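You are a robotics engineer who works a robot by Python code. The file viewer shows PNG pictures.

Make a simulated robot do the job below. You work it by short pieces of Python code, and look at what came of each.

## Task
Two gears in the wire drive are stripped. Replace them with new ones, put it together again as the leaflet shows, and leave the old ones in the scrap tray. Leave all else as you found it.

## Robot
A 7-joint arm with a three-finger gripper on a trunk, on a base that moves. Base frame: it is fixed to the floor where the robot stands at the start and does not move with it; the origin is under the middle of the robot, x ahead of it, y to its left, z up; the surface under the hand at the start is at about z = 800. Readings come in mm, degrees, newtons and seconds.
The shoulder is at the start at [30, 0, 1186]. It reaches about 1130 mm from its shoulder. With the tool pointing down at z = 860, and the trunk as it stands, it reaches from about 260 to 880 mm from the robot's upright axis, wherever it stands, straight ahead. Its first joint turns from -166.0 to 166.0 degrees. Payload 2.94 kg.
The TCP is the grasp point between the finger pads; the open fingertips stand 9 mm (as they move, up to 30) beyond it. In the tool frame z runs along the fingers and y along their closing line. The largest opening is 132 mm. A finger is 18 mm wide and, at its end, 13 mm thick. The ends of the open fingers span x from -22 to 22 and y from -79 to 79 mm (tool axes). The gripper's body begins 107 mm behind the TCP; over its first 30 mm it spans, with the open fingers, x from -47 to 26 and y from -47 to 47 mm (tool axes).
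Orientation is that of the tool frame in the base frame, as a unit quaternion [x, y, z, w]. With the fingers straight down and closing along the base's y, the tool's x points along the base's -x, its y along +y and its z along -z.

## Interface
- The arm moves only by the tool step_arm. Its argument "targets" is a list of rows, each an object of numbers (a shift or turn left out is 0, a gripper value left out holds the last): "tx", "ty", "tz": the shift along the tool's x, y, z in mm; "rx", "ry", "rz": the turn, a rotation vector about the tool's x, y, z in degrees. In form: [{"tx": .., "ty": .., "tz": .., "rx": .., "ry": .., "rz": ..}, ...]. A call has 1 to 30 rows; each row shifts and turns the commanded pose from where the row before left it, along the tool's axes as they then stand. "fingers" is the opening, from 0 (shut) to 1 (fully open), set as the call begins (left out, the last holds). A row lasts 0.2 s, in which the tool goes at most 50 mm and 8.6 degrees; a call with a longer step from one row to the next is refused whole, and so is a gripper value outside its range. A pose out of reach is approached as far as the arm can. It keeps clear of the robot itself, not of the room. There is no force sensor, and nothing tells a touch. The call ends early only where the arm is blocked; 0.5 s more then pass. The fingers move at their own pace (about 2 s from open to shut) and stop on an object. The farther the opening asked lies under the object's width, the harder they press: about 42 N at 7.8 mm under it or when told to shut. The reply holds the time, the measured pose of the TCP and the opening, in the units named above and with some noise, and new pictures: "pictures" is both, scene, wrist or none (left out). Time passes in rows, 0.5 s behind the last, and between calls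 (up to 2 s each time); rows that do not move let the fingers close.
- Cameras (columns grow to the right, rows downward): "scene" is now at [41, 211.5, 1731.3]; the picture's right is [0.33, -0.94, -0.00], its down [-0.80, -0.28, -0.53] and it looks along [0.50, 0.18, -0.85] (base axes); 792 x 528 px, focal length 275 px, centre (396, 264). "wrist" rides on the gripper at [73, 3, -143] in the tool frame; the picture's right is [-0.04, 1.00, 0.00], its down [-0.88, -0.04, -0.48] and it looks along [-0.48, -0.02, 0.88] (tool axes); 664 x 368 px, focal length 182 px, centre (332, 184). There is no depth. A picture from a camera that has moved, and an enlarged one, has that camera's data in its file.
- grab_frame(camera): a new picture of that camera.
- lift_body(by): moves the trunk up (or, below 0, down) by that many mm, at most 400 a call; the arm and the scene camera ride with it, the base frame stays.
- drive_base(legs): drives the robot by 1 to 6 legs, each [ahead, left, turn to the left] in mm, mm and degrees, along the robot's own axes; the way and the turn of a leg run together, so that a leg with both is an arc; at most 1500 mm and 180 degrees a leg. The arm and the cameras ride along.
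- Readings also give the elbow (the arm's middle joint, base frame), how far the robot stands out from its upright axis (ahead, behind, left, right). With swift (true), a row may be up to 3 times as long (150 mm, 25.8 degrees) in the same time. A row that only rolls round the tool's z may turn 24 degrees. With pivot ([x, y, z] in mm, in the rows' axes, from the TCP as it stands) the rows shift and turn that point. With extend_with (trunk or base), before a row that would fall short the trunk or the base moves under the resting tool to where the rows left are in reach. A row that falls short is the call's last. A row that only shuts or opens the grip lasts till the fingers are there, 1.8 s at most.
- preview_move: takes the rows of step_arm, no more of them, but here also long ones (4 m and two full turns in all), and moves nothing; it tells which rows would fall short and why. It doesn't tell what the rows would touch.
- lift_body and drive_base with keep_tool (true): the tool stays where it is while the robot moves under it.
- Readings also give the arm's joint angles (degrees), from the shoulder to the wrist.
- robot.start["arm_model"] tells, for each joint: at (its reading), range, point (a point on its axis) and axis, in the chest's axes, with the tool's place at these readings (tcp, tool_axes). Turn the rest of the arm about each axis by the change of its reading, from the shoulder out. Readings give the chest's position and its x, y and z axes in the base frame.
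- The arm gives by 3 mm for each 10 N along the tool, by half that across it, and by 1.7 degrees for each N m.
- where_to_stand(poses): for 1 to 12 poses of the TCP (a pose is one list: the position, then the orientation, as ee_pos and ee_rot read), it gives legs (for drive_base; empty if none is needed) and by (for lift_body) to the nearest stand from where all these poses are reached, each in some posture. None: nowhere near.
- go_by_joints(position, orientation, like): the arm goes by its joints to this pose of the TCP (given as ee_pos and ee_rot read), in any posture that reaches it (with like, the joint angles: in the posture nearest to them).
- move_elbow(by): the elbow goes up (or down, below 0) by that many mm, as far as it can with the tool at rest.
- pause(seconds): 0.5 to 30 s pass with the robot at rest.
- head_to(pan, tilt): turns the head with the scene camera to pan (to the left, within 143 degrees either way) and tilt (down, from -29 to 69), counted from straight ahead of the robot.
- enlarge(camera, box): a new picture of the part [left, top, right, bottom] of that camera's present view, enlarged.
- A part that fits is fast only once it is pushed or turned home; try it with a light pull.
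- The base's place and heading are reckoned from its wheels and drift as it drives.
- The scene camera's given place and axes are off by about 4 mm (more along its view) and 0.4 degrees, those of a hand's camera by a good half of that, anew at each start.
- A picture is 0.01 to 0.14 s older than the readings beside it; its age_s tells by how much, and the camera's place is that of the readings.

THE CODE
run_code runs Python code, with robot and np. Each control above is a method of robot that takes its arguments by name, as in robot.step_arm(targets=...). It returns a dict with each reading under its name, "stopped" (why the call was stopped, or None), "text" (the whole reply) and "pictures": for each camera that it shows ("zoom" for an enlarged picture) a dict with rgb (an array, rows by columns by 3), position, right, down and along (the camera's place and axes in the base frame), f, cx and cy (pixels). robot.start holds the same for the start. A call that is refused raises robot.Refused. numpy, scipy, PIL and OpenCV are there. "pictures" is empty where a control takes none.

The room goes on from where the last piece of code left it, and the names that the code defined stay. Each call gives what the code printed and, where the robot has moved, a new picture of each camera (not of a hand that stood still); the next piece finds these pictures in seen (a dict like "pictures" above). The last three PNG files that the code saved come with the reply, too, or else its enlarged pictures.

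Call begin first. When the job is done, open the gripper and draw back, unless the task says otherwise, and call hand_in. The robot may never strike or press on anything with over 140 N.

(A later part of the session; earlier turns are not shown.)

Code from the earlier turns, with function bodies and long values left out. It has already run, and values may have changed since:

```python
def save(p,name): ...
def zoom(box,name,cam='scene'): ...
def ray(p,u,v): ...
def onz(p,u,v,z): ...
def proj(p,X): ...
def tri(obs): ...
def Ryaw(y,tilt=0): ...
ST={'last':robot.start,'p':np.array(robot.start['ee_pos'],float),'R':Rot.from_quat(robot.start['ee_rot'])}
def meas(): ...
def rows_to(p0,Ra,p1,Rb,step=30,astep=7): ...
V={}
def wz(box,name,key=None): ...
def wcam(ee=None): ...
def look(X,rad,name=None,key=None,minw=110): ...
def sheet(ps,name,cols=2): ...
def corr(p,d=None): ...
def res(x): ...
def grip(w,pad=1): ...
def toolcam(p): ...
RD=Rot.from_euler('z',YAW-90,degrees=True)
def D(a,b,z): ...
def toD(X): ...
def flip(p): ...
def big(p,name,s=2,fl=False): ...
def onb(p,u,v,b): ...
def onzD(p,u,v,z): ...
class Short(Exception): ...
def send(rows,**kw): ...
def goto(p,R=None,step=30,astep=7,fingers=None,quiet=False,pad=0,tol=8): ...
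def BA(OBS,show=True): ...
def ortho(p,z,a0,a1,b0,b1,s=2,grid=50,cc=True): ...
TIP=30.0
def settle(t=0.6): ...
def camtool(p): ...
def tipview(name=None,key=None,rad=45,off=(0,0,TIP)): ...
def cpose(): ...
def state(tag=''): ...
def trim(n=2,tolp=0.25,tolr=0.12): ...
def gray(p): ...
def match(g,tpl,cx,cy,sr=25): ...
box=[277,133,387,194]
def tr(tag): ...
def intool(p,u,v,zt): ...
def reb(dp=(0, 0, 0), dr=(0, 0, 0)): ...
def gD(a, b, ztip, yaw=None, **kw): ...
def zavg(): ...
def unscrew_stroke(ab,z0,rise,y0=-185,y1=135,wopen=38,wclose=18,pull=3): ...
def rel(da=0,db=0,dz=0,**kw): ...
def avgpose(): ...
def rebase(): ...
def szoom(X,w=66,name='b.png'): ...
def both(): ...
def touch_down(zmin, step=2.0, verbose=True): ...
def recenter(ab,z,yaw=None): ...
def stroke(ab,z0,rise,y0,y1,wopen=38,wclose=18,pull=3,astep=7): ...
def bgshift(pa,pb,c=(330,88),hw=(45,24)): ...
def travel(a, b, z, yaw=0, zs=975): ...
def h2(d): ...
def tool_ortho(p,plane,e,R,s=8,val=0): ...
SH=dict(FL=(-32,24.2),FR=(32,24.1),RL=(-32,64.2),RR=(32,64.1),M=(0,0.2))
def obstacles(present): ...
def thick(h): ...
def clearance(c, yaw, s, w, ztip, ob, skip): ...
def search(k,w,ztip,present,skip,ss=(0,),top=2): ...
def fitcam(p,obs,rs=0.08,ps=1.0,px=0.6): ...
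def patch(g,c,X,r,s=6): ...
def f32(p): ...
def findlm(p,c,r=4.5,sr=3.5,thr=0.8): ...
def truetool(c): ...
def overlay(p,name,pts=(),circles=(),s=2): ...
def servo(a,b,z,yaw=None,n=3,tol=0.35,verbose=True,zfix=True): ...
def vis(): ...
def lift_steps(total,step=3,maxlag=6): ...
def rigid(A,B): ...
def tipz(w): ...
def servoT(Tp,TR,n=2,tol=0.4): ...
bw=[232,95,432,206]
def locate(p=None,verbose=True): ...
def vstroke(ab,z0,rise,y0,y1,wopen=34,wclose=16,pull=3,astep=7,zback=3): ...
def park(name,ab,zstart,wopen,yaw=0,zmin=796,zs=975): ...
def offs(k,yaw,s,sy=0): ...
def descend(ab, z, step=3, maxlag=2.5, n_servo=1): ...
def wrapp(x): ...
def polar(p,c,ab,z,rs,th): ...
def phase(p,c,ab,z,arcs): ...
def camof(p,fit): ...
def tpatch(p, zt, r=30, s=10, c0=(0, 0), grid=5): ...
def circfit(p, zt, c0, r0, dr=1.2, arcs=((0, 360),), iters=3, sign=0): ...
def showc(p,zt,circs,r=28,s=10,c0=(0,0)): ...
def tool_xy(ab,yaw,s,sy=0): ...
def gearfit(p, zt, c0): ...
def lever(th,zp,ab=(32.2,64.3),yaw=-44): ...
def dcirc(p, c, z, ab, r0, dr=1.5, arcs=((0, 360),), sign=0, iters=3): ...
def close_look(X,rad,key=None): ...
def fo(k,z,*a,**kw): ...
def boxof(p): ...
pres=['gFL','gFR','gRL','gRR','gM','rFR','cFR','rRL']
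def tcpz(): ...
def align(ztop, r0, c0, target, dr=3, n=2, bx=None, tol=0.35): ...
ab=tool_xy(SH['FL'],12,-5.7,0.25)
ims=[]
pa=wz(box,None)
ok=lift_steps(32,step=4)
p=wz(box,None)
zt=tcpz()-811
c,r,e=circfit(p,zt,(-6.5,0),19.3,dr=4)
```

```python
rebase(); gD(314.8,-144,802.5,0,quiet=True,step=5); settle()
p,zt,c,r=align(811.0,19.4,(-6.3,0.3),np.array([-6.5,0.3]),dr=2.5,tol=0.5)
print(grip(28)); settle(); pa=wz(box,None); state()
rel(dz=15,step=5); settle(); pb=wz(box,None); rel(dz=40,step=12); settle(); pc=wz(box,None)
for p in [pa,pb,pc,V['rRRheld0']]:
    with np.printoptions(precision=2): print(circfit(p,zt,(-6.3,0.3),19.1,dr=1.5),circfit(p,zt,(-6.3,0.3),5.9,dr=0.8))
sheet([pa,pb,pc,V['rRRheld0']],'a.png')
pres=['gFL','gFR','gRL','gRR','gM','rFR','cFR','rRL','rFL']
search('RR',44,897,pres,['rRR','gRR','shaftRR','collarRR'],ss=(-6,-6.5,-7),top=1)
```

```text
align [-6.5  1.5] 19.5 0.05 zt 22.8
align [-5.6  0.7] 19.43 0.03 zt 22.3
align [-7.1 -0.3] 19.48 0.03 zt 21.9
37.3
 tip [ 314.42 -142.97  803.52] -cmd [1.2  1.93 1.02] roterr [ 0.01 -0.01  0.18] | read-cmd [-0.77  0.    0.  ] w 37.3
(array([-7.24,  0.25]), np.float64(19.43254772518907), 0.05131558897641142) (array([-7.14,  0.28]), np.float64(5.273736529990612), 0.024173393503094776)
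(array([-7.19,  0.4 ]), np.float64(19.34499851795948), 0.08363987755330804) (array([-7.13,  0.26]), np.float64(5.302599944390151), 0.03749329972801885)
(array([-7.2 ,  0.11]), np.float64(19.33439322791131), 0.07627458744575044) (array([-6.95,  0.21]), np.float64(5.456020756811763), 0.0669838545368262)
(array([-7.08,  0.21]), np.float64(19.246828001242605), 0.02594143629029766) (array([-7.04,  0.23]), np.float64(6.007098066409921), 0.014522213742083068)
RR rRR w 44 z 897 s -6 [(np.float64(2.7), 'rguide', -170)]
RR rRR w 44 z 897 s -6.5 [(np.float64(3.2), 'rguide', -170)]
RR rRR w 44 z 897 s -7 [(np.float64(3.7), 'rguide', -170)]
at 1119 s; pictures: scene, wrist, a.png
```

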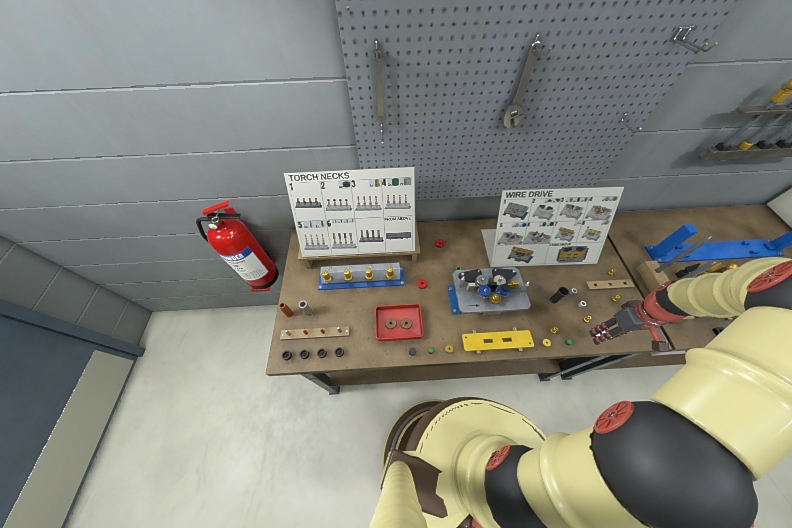

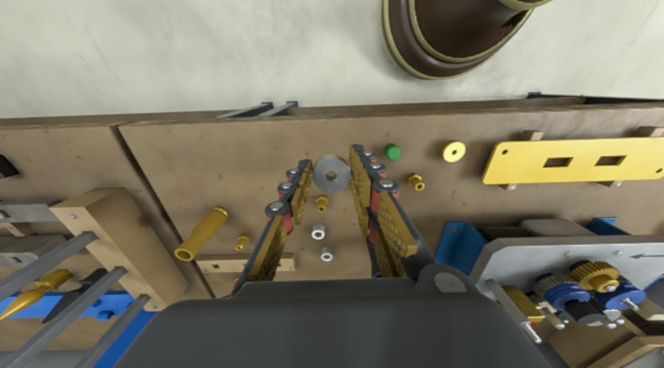

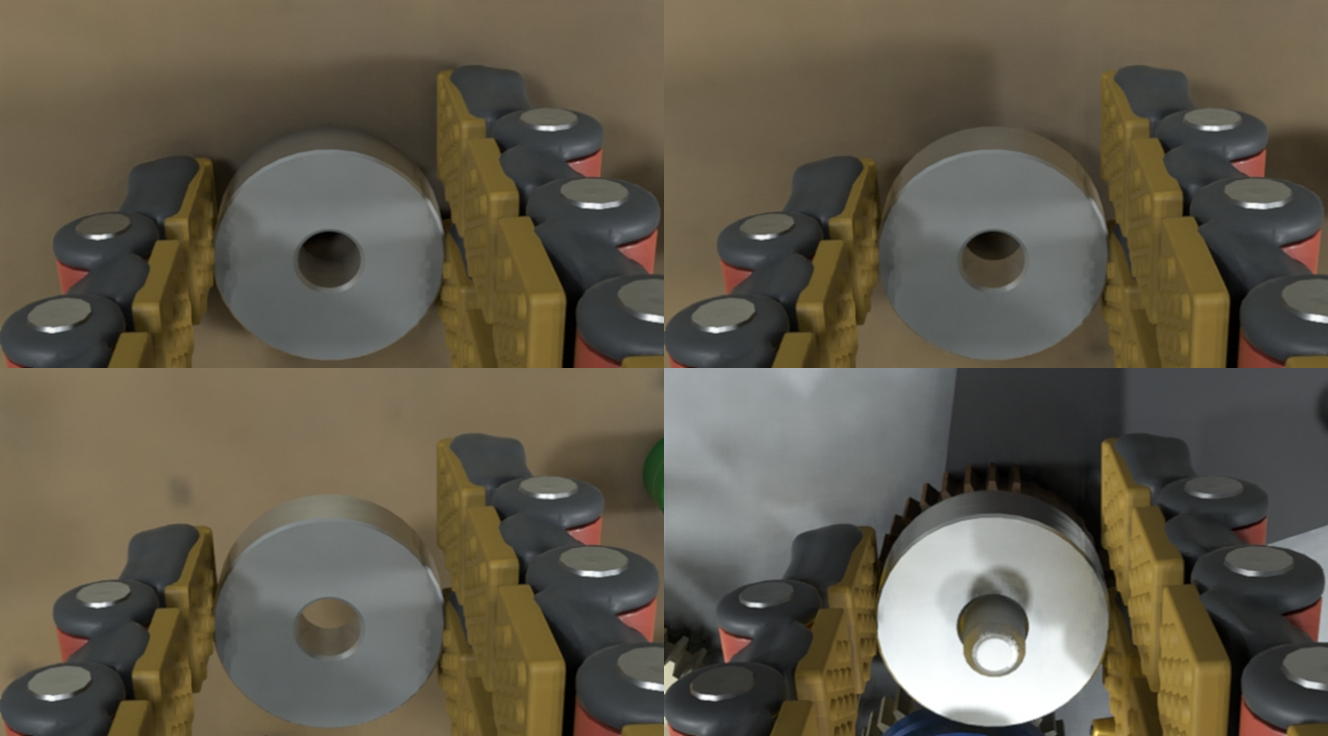

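```python
ab=tool_xy(SH['RR'],-170,-7.3,0.25); print(ab)
gD(314,-144,975,quiet=True); gD(150,-20,985,-85,quiet=True,astep=8)
travel(*ab,935,-170); servo(*ab,935,n=2)
gD(*ab,920,quiet=True,step=5); p,t=servo(*ab,920,n=2); pa=wz(box,None)
ims=[pa]
for z in [915,911,906]:
    ok=descend(ab,z,step=2.5,maxlag=2.2); ims.append(wz(box,None))
    if not ok: break
sheet(ims,'a.png')
```

```text
(np.float64(30.586166364778357), np.float64(71.44568455257239))
servo 9 err [-0.26  0.33 -0.73] rot [ 0.13 -0.16 -0.24]
servo 11 err [ 0.02 -0.39 -0.49] rot [ 0.11 -0.2  -0.21]
servo 10 err [ 0.04 -0.35 -0.42] rot [ 0.13 -0.2  -0.19]
servo 6 err [ 0.44  0.24 -0.21] rot [ 0.17 -0.24 -0.22]
servo 6 err [ 0.49 -0.11 -0.15] rot [ 0.15 -0.25 -0.23]
servo 9 err [-0.2   0.41  0.03] rot [ 0.09 -0.26 -0.24]
  down 917.5 err [-0.8  0.7  1. ] 6
  down 915 err [-0.2  0.3  1.1] 9
  down 912.5 err [-0.6  0.5  1.1] 9
  down 911 err [-0.1 -0.3  1.4] 10
  down 908.5 err [-0.4  0.2  0.6] 8
  down 906 err [-0.1 -0.2  0.5] 5
at 1136 s; pictures: scene, wrist, a.png
```

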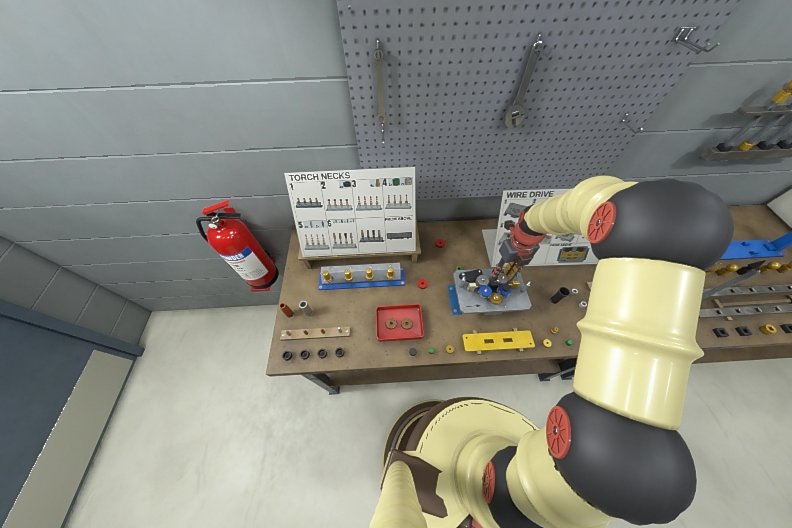

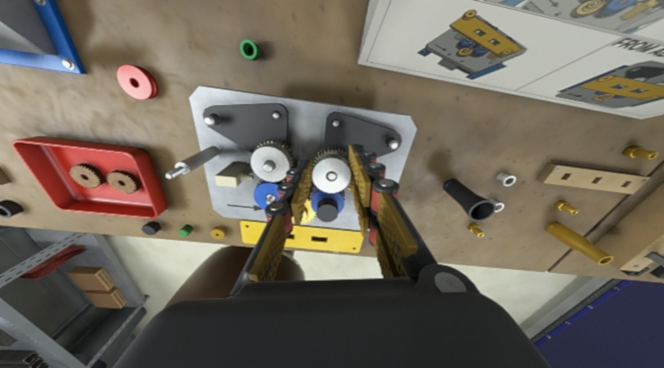

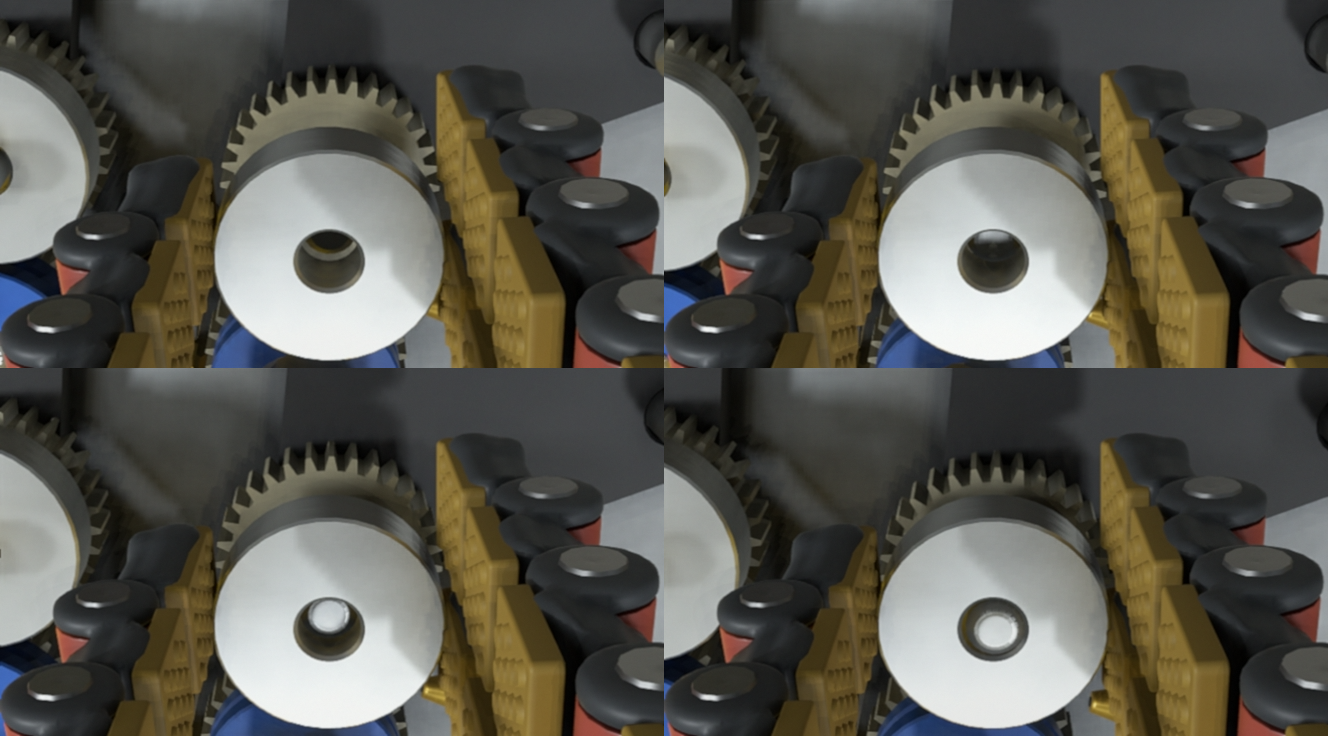

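```python
ims=[]
for z in [901,897.5,895.5]:
    ok=descend(ab,z,step=2.5,maxlag=2.0); ims.append(wz(box,None))
    if not ok: break
sheet(ims+[V['rRRheld0']],'a.png')
```

```text
down 903.5 err [-0.5  0.3  1.4] 10
  down 901 err [-0.1 -0.5  0.7] 8
  down 898.5 err [ 0.  -0.3  1.4] 7
  down 897.5 err [-0.1 -0.2  1.4] 8
  down 895.5 err [-0.3 -0.1  2.3] 6
BLOCKED
at 1139 s; pictures: scene, wrist, a.png
```

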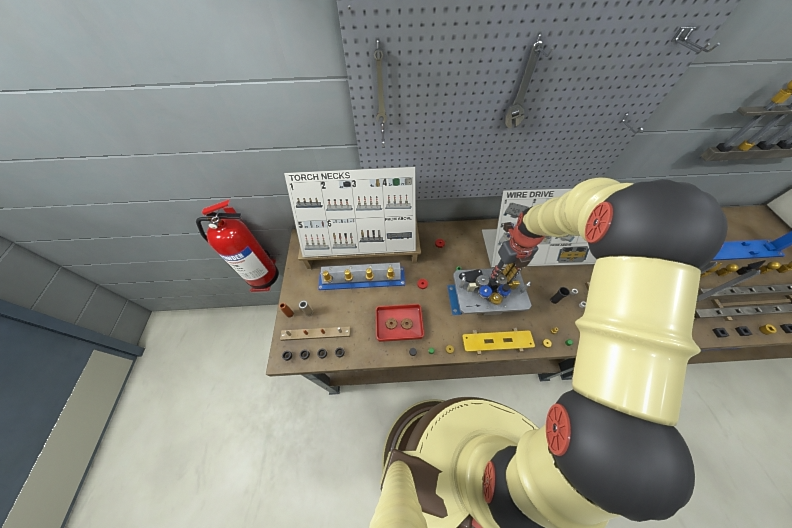

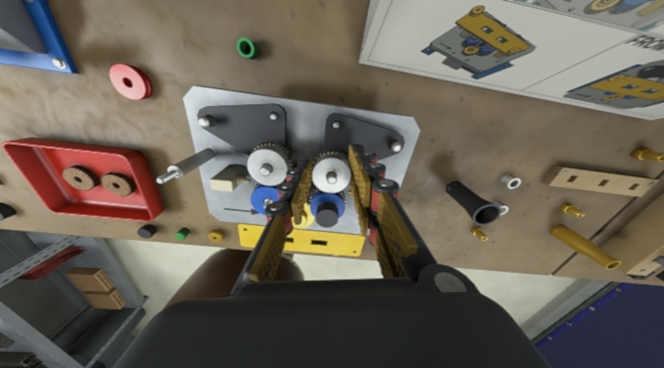

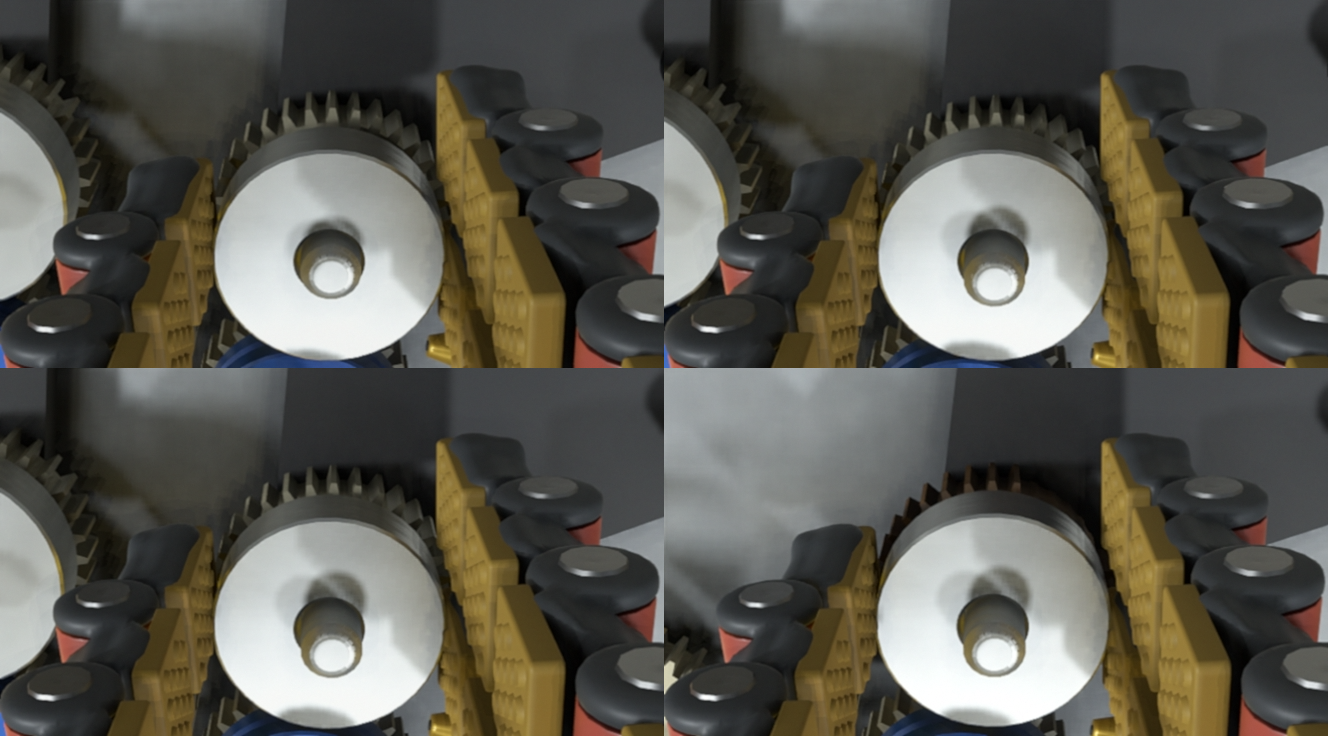

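```python
rel(dz=1.7); print(grip(44)); settle(); pa=wz(box,None)
ok=lift_steps(36,step=4); assert ok
p=close_look(D(0,55,900),55); overlay(p,'b.png',[],[(32.1,64.3,906,19.3),(-32,24.2,906,19.1),(32,24.1,906,19.1),(-32,64.2,906,19.3)])
for k in ['RL','RR']: print(k,dcirc(p,p['fit'],906,SH[k],19.2,dr=1.5))
gD(*ab,975,quiet=True); grip(32); gD(150,-20,985,-85,quiet=True,astep=8)
travel(237.5,-140,830,0); state()
p=wz(box,None); zt=tcpz()-816; c,r,e=circfit(p,zt,(0,0),8,dr=4); print(c,r,e)
sheet([p,showc(p,zt,[(c,r)],c0=(0,0),s=6),V['cRRheld'],V['cRRpark0'],V['gRLheld'],V['cRLpark']],'a.png')
for k in ['cRRheld','cRRpark0','gRLheld','cRLpark']: print(k,toD(V[k]['ee'][0]),boxof(V[k]))
```

```text
43.5
up 4 [ 29.8  70.4 901.4] lag 0.5 7
up 8 [ 30.2  70.5 906. ] lag -0.1 6
up 12 [ 30.8  70.7 910.2] lag -0.4 7
up 16 [ 30.6  71.5 914.2] lag -0.3 8
up 20 [ 30.6  72.  918. ] lag -0.1 8
up 24 [ 30.1  71.8 921.5] lag 0.3 9
up 28 [ 30.5  71.2 925.6] lag 0.2 9
up 32 [ 29.7  70.7 929.8] lag 0.0 10
up 36 [ 30.5  71.  934.4] lag -0.5 10
locate 10 / 14 rms 0.52 tip [ 30.52  71.03 934.36] -cmd [-0.07 -0.42  1.16] rot [ 0.01 -0.29 -0.23]
RL (array([-31.6,  64.4]), 19.14, 0.03)
RR (array([31.7, 64. ]), 19.18, 0.1)
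 tip [ 237.34 -141.19  828.49] -cmd [-0.16 -1.19 -1.51] roterr [-0.18 -0.23  0.21] | read-cmd [-0.49 -2.22  0.  ] w 31.6
[-1.  -0.8] 8.821486357650562 0.06635219738607745
cRRheld [ 31.5  65.  945.3] [277, 133, 387, 194]
cRRpark0 [ 238.  -141.3  830.1] [277, 133, 387, 194]
gRLheld [-32.1  63.4 962. ] [277, 133, 387, 194]
cRLpark [-224.7 -137.6  866. ] [277, 133, 387, 194]
at 1157 s; pictures: scene, wrist, b.png, a.png
```

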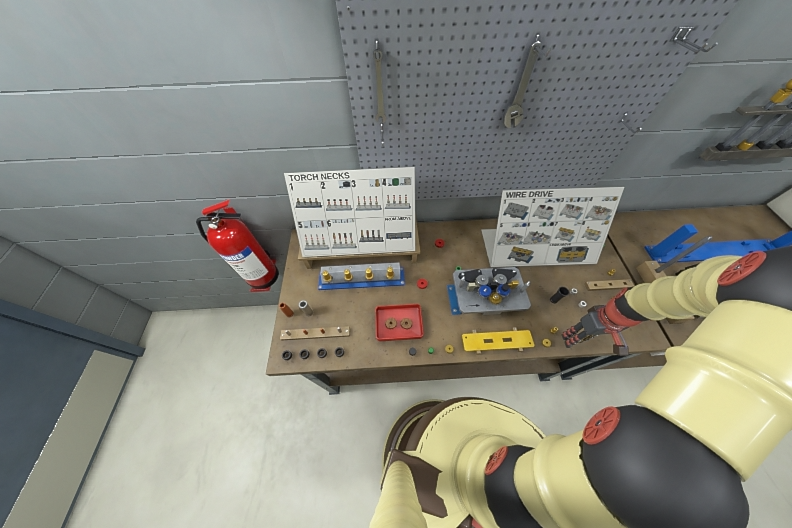

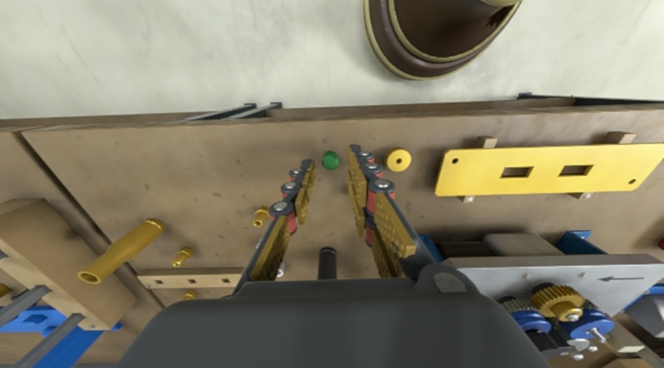

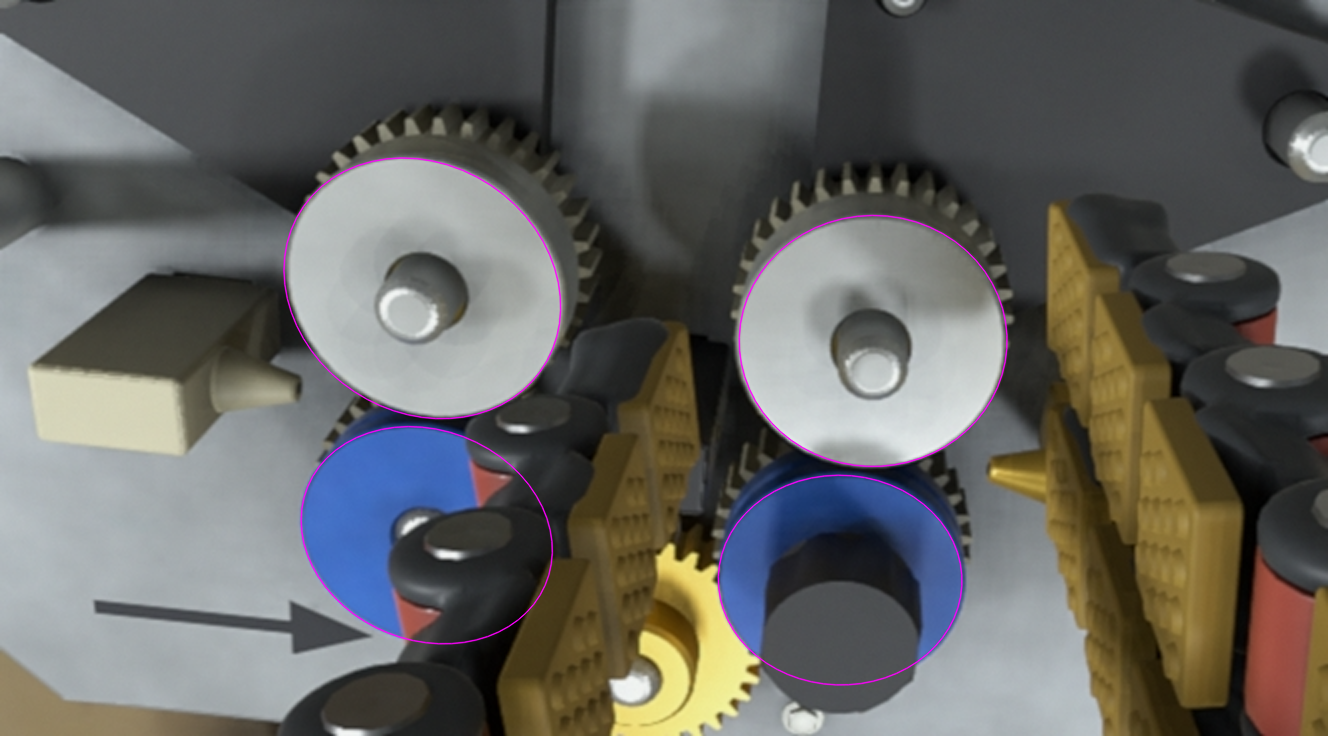

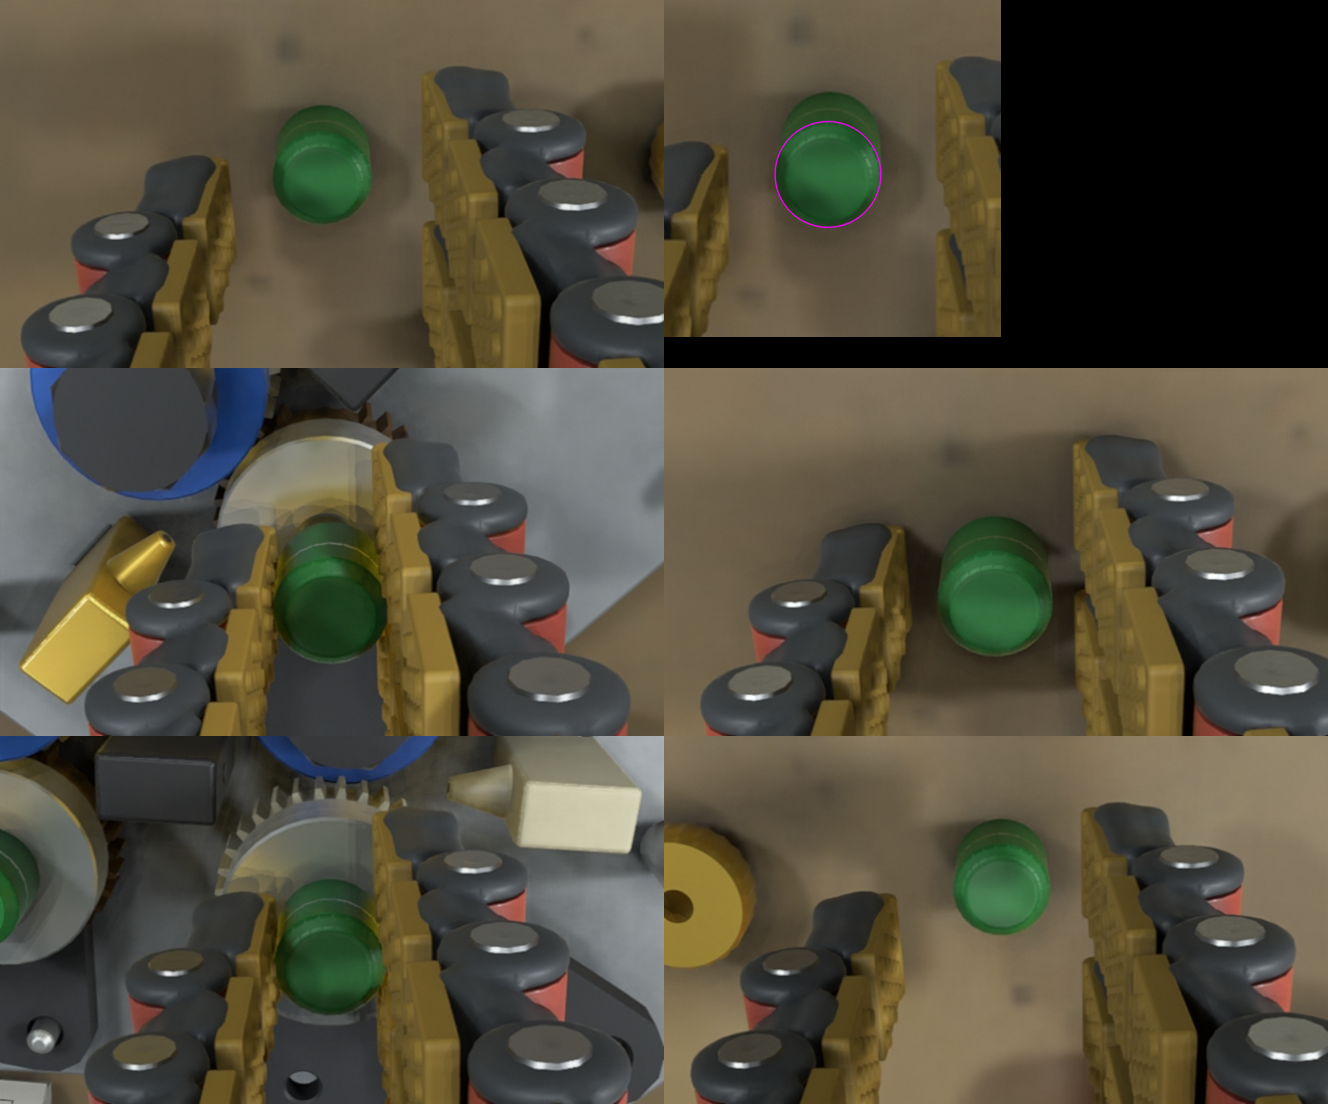

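```python
pres=['gFL','gFR','gRL','gRR','gM','rFR','cFR','rRL','rFL','rRR']
search('RR',28,909,pres,['cRR','rRR','gRR','shaftRR','collarRR'],ss=(0,),top=4)
search('RL',28,909,pres+['cRR'],['cRL','rRL','gRL','shaftRL','collarRL'],ss=(0,),top=4)
def capfit(p,zt,c0=(0,0.3),dr=2):
    # far half of the upper rim, where it stands against the background
    return circfit(p,zt,c0,9.0,dr=dr,arcs=((95,265),))
rebase(); gD(238,-140,810,0,quiet=True,step=6); settle()
for z in [810,802]:
  gD(*toD(ST['p'])[:2],z,quiet=True,step=5); settle(0.5)
  for i in range(2):
    p=wz(box,None); zt=(ST['p'][2]+tcpz())/2-815; c,r,e=capfit(p,zt,dr=3); print(z,c,r,e,zt)
    d=c-[0,0.3]
    if np.linalg.norm(d)<0.5: break
    goto(ST['p']+ST['R'].apply([d[0],d[1],0]),quiet=True,step=5,pad=1); settle(0.5)
p0=wz(box,None)
print(grip(9)); settle(); pa=wz(box,None); state()
rel(dz=15,step=5); settle(); pb=wz(box,None); rel(dz=40,step=12); settle(); pc=wz(box,None)
for p in [p0,pa,pb,pc,V['cRRheld']]:
    with np.printoptions(precision=2): print(capfit(p,zt,dr=1.2),circfit(p,zt-1,(0,0.3),7,dr=0.8))
sheet([p0,pa,pb,pc],'a.png')
```

```text
RR cRR w 28 z 909 s 0 [(np.float64(6.8), 'rguide', 172), (np.float64(6.3), 'rguide', -42), (np.float64(-0.1), 'cguide', 28), (np.float64(-0.3), 'cFR', -120)]
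RL cRL w 28 z 909 s 0 [(np.float64(9.0), 'shaftFL', -124), (np.float64(8.0), 'lguide', 24), (np.float64(7.6), 'shaftFL', -90), (np.float64(3.2), 'cguide', 76)]
810 [-0.8 -0.2] 8.956731516056111 0.03863976575116723 24.67127235153339
810 [-0.1  0. ] 8.867602066940382 0.04536154598786979 24.56060864122219
802 [ 0.7 -0.7] 8.850188506156917 0.03918549231041979 16.907794032438574
802 [-0.   0.7] 8.931352004596617 0.042427175373076054 17.4545272148016
16.5
 tip [ 238.38 -137.65  802.24] -cmd [-1.13  2.18  0.24] roterr [ 0.2  0.2 -0.3] | read-cmd [-2.28  0.59  1.  ] w 16.5
(array([-0.05,  0.71]), np.float64(8.92480133848011), 0.04592154271048621) (array([-0.27,  0.58]), np.float64(7.066153474884424), 0.0485293519964789)
(array([-0.75,  0.72]), np.float64(8.942834467271888), 0.057037266084067895) (array([-0.77,  0.63]), np.float64(7.2413694767737455), 0.12694391996206766)
(array([-0.32,  0.7 ]), np.float64(9.057381750593846), 0.04865609281832839) (array([-0.74,  0.63]), np.float64(7.226182942871322), 0.12491605774374603)
(array([-0.4,  0.7]), np.float64(9.053760092237544), 0.04627016317871657) (array([-0.73,  0.67]), np.float64(7.264362467600169), 0.12430503116707836)
(array([-1. ,  0.7]), np.float64(9.578937848787039), 0.09658950071374761) (array([-0.37,  0.51]), np.float64(7.35250609615618), 0.1727394895001355)
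at 1168 s; pictures: scene, wrist, a.png
```

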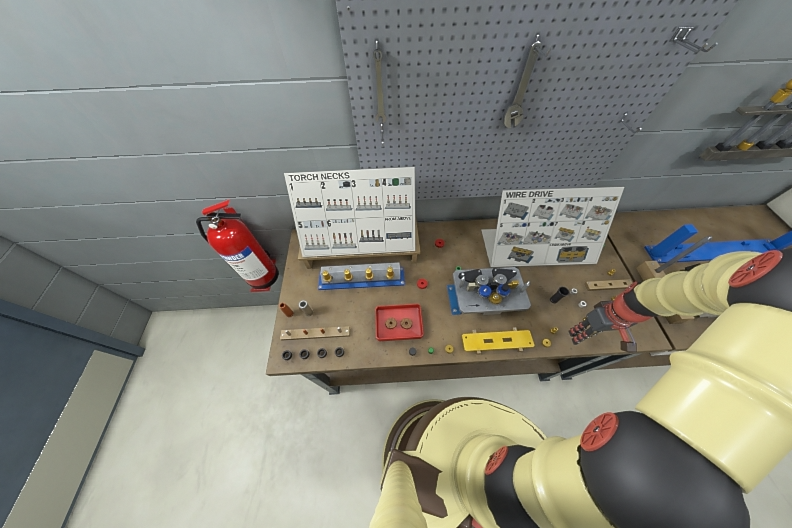

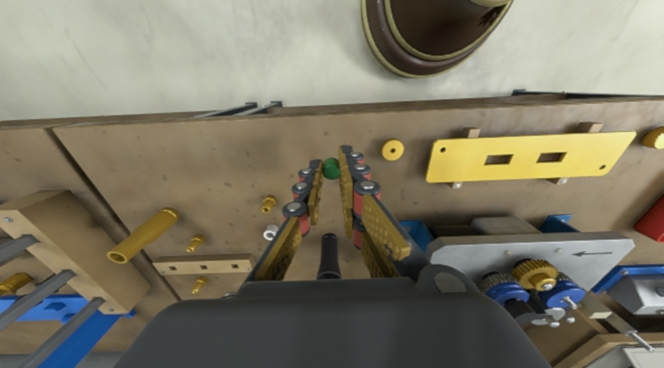

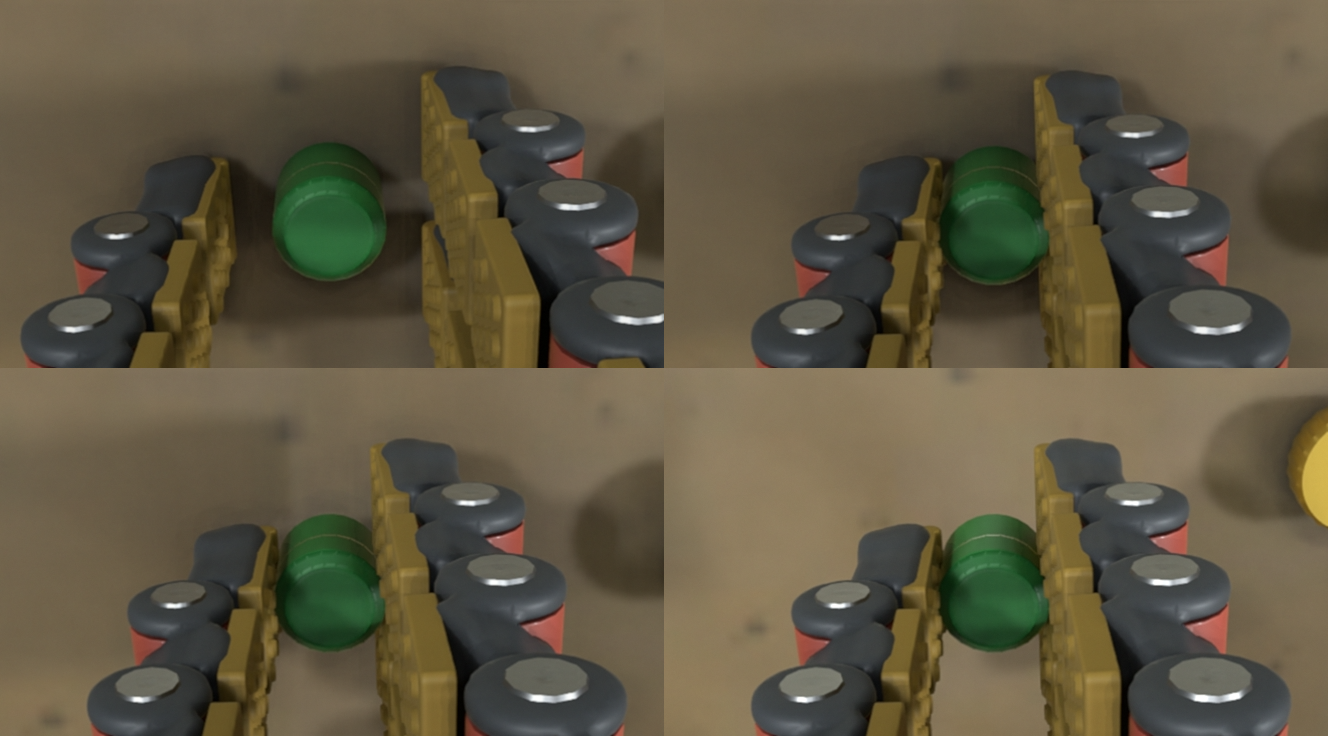

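```python
yc=-42; sc=(-0.45,0.7); ab=tool_xy((31.9,64.2),yc,*sc)
travel(*ab,950,yc); p,t=servo(*ab,950,n=2)
pz=close_look(D(32,64,910),26); print(dcirc(pz,pz['fit'],906,(32,64.2),19.2,dr=1.2,arcs=((-200,0),)), dcirc(pz,pz['fit'],914.8,(32,64.2),3.2,dr=1.0))
overlay(pz,'a.png',[],[(31.9,64.2,906,19.2),(31.9,64.2,914.8,3.2),(31.9,64.2,913,5)])
```

```text
servo 20 err [ 1.95 -0.    1.99] rot [ 0.09 -0.01 -0.24]
servo 22 err [0.48 0.24 0.32] rot [ 0.15 -0.04 -0.25]
servo 21 err [-0.06  0.81 -0.44] rot [ 0.09 -0.   -0.23]
locate 21 / 22 rms 0.66 tip [ 32.06  64.21 949.56] -cmd [-0.06  0.82 -0.44] rot [ 0.09 -0.01 -0.23]
(array([31.3, 64.2]), 19.44, 0.04) (array([32. , 64.1]), 3.35, 0.11)
at 1177 s; pictures: scene, wrist, a.png
```

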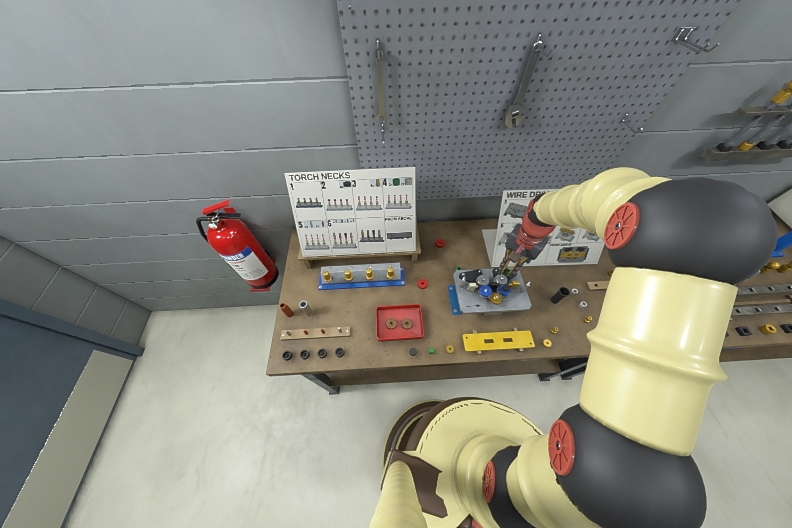

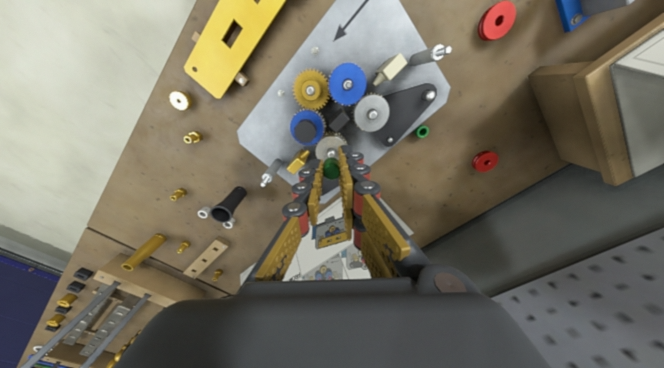

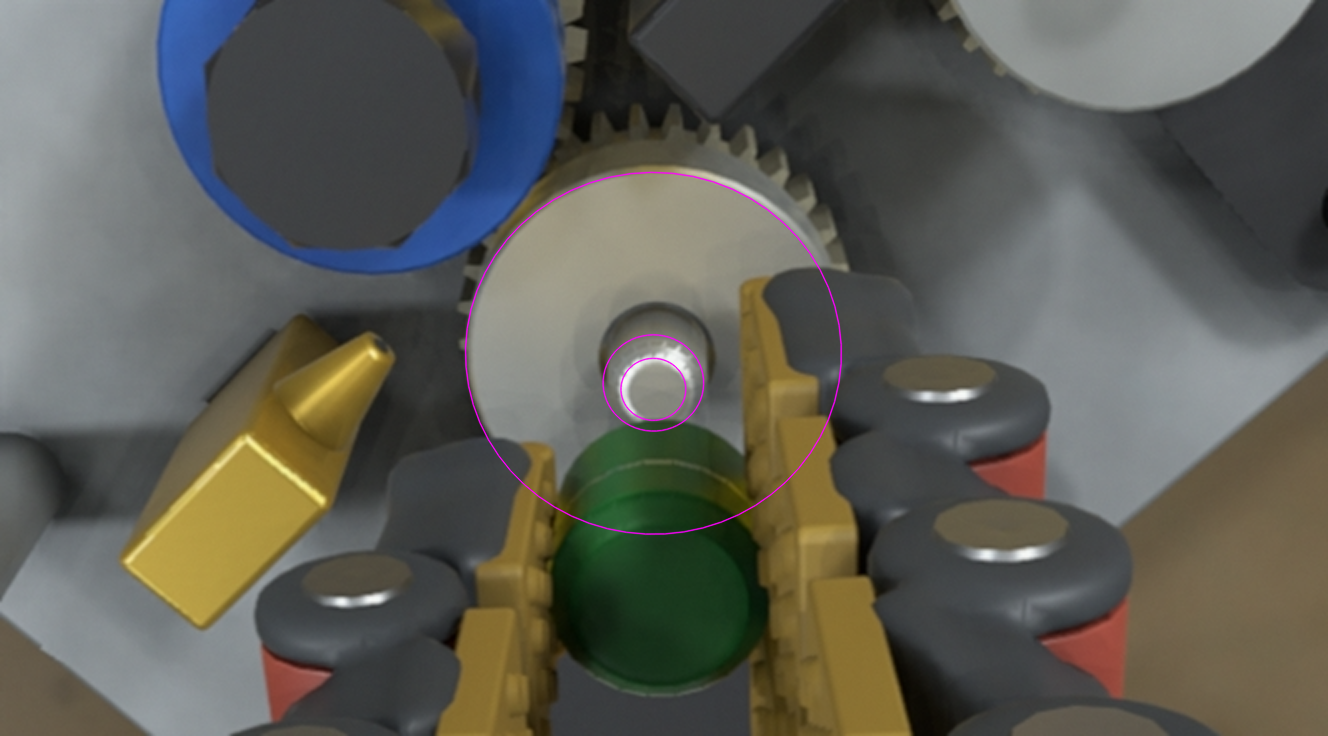

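```python
ab=tool_xy((31.95,64.15),yc,*sc)
gD(*ab,921,quiet=True,step=6); servo(*ab,921,n=3)
def push(ab,zend,step=1.5,maxlag=4,zt=17.4):
    out=[]
    while ST['p'][2]-TIP>zend+1e-6:
        zn=max(zend,ST['p'][2]-TIP-step); gD(*ab,zn,quiet=True,step=4); t,p=vis(); err=t-[*ab,zn]
        q=wz(box,None); c,r,e=capfit(q,zt,dr=1.2); out.append(q)
        with np.printoptions(precision=2): print('cmd %.1f act %.1f'%(zn,t[2]),'err',err,len(p['lm']),'cap',c,round(r,2))
        if err[2]>maxlag: print('BLOCKED'); break
        if np.linalg.norm(err[:2])>0.7 and zn>915: ST['p']=ST['p']+RD.apply([err[0]*0.6,err[1]*0.6,0])
    return out
ims=push(ab,906.5,maxlag=3)
sheet([ims[0],ims[len(ims)//2],ims[-1],V['cRRheld']],'a.png')
```

```text
servo 18 err [-0.07 -0.24  0.13] rot [ 0.08 -0.03 -0.27]
cmd 919.5 act 918.9 err [-0.67  0.39 -0.6 ] 18 cap [-0.63  0.56] 9.02
cmd 918.0 act 917.9 err [ 0.28 -0.12 -0.11] 18 cap [-0.98  0.75] 8.73
cmd 916.5 act 916.6 err [-0.21 -0.77  0.09] 18 cap [-0.99  0.73] 8.72
cmd 915.0 act 915.9 err [-0.27 -0.04  0.91] 17 cap [-0.97  0.74] 8.74
cmd 913.5 act 915.3 err [0.08 0.33 1.77] 18 cap [-0.94  0.74] 8.75
cmd 912.0 act 912.0 err [ 0.06  0.44 -0.04] 18 cap [-0.99  0.78] 8.7
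cmd 910.5 act 911.2 err [0.04 0.43 0.69] 18 cap [-0.51  0.77] 8.92
cmd 909.0 act 908.9 err [ 0.33  0.14 -0.11] 16 cap [-0.51  0.76] 8.91
cmd 907.5 act 908.6 err [0.12 0.23 1.05] 18 cap [-0.51  0.75] 8.92
cmd 906.5 act 908.3 err [0.38 0.35 1.81] 18 cap [-0.51  0.74] 8.92
at 1183 s; pictures: scene, wrist, a.png
```

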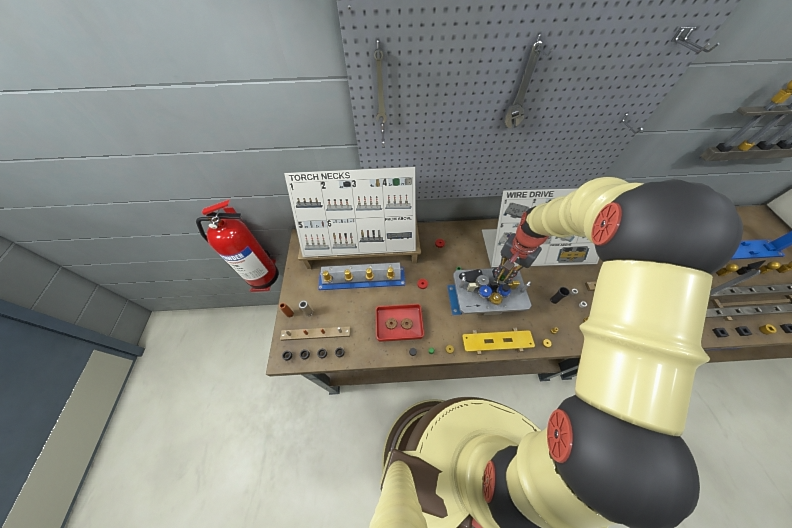

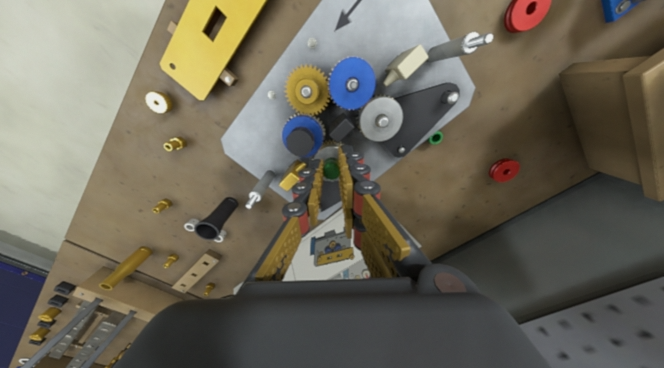

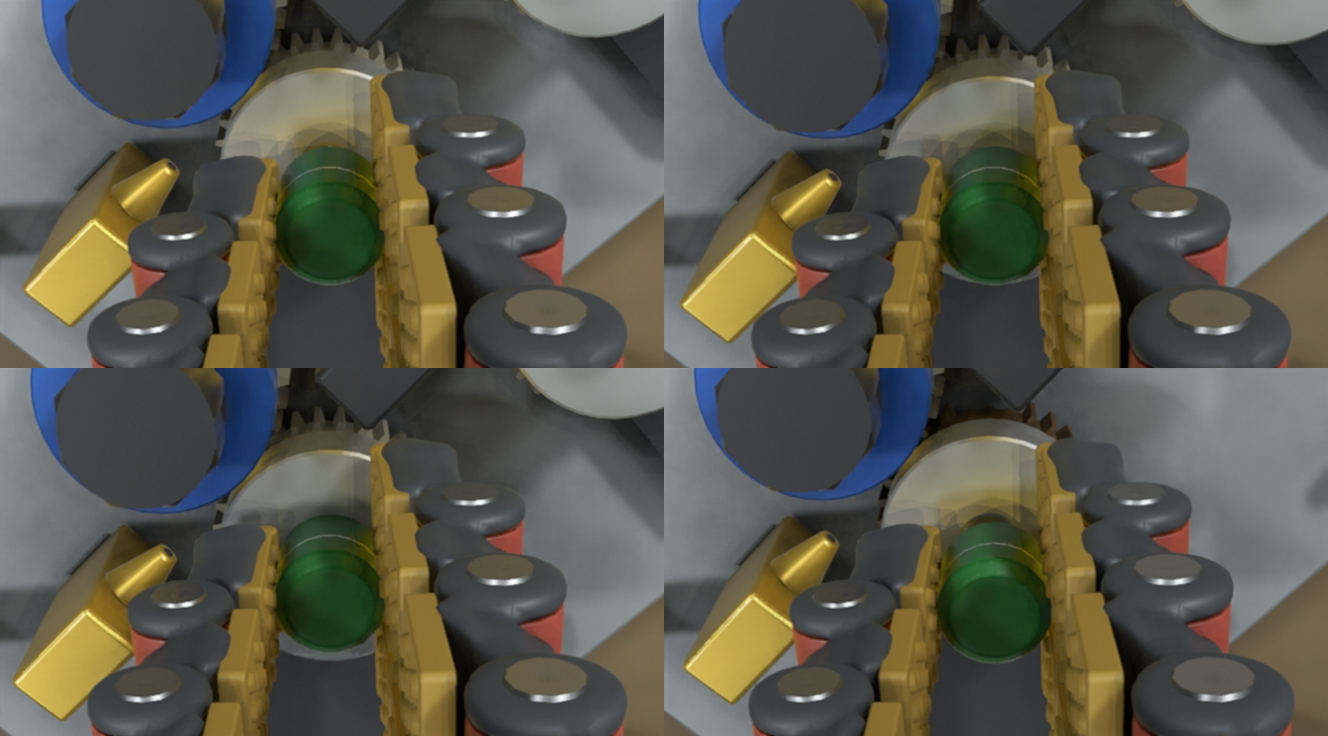

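```python
ims=push(ab,901,step=1.5,maxlag=7.5)
gD(*ab,908,quiet=True,step=3); settle(0.5); t,p=vis(); print('rest',t); pa=wz(bw,None)
for dz in [1.5,1.5]:
    rel(dz=dz); settle(0.5); t,p=vis(); print('pull cmd',ST['p'][2]-TIP,'act',t)
pb=wz(bw,None); p=close_look(D(45,80,895),45)
print(dcirc(p,p['fit'],906,(31.6,64.2),19.2,dr=1.5,arcs=((-200,-70),)))
sheet([ims[-1],pa,pb],'a.png')
```

```text
cmd 905.0 act 908.3 err [0.36 0.39 3.27] 18 cap [-0.5   0.75] 8.92
cmd 903.5 act 908.2 err [0.35 0.37 4.75] 18 cap [-0.5   0.75] 8.92
cmd 902.0 act 908.3 err [0.34 0.37 6.26] 18 cap [-0.52  0.75] 8.91
cmd 901.0 act 908.2 err [0.34 0.38 7.2 ] 18 cap [-0.52  0.75] 8.91
rest [ 32.5  63.7 908.3]
pull cmd 909.4999999999999 act [ 32.7  63.8 908.6]
pull cmd 910.9999999999999 act [ 32.9  63.5 908.6]
locate 18 / 20 rms 0.84 tip [ 32.94  63.51 908.63] -cmd [ 0.77  0.17 -2.37] rot [ 0.31 -0.18 -0.22]
(array([31.3, 62.2]), 18.16, 0.06)
at 1187 s; pictures: scene, wrist, a.png
```

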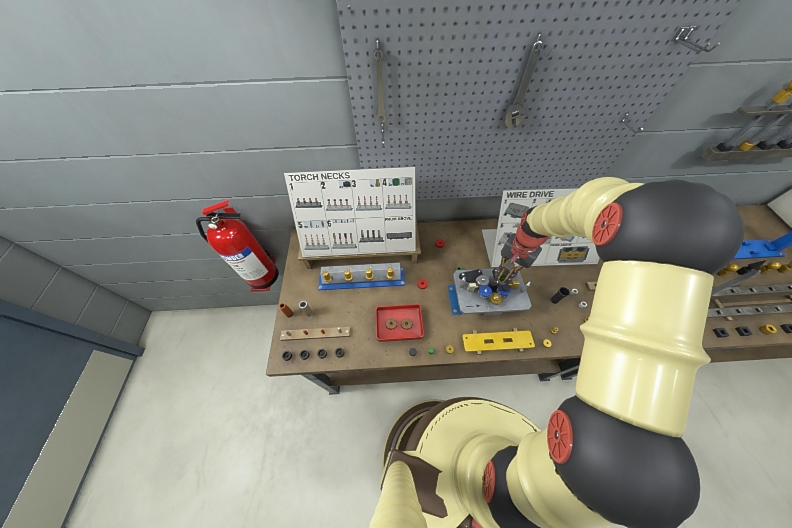

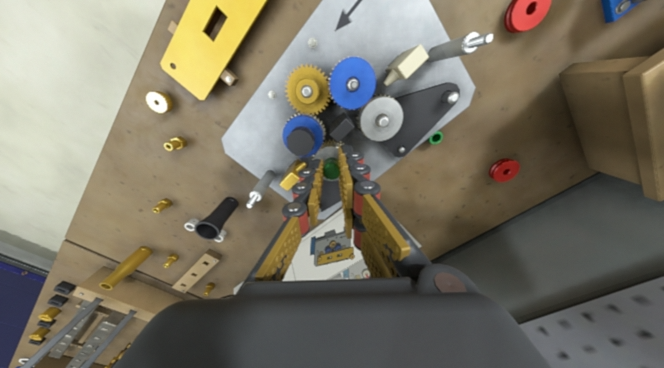

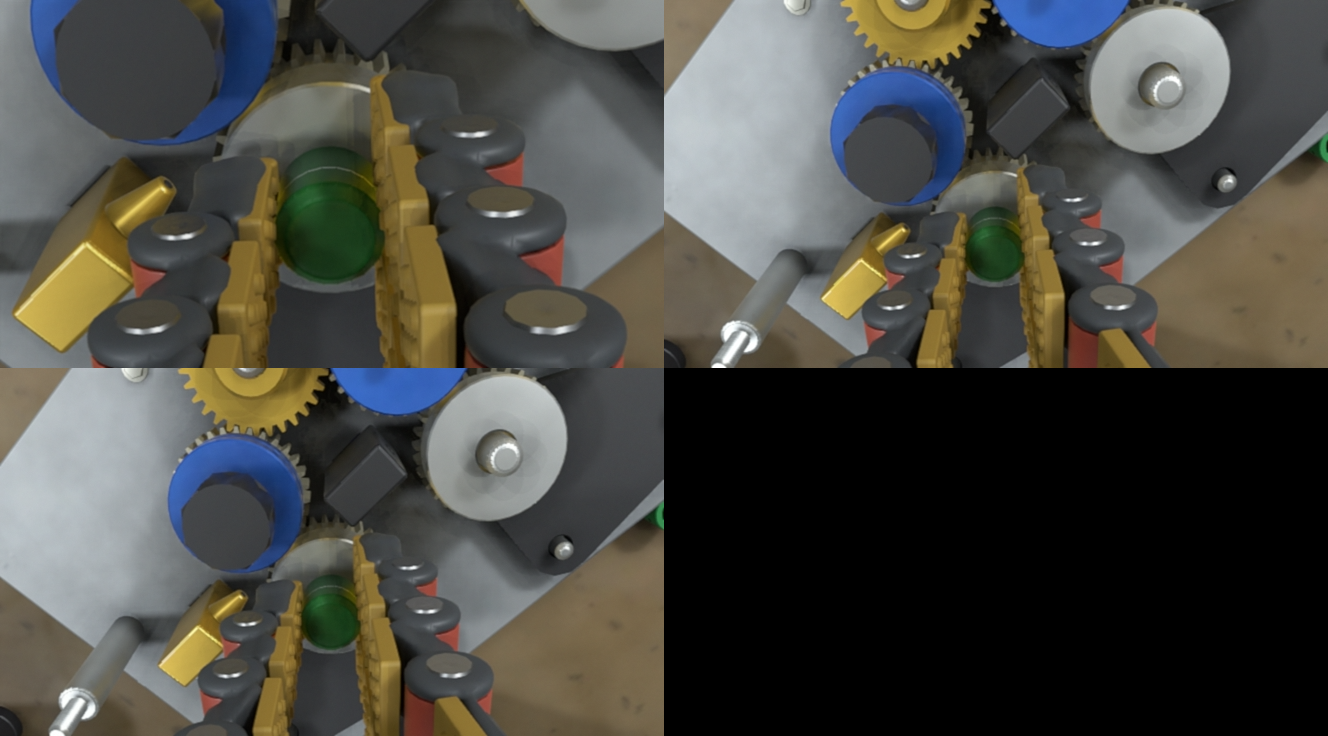

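```python
gD(*ab,907,quiet=True,step=3); settle(0.5); gD(*ab,908.3,quiet=True,step=3); print(grip(28)); settle()
ok=lift_steps(40,step=8); assert ok
pz=close_look(D(32,64,915),26); V['cRRdone']=pz
print(dcirc(pz,pz['fit'],922.3,(32,64.2),7.1,dr=1.0), dcirc(pz,pz['fit'],921.3,(32,64.2),9,dr=1.0,arcs=((-40,130),)))
overlay(pz,'b.png',[],[(31.9,64.2,906,19.2),(31.9,64.2,922.3,7.2),(31.9,64.2,906.2,9)])
grip(32); travel(-225,-137,822,0); state()
p=wz(box,None); zt=tcpz()-815; c,r,e=capfit(p,zt,dr=4); print(c,r,e)
sheet([p,showc(p,zt,[(c,r)],c0=(0,0),s=6)],'a.png')
```

```text
28.5
up 8 [ 32.1  63.  915.6] lag -0.4 17
up 16 [ 31.5  62.4 924.1] lag -0.9 18
up 24 [ 32.1  63.  931.6] lag -0.5 21
up 32 [ 33.   63.8 940.5] lag -1.3 21
up 40 [ 32.3  63.  946.8] lag 0.3 20
locate 20 / 22 rms 0.58 tip [ 32.3   62.97 946.83] -cmd [ 0.13 -0.38 -1.47] rot [ 0.2  -0.   -0.18]
(array([32.7, 64.7]), 7.1, 0.05) (array([32.3, 64.3]), 9.04, 0.04)
 tip [-224.19 -136.48  822.43] -cmd [0.81 0.52 0.43] roterr [0.03 0.01 0.21] | read-cmd [-0.06 -1.47 -0.8 ] w 32.2
[-1.   3.8] 7.674442624520512 0.11543448672017309
at 1201 s; pictures: scene, wrist, b.png, a.png
```

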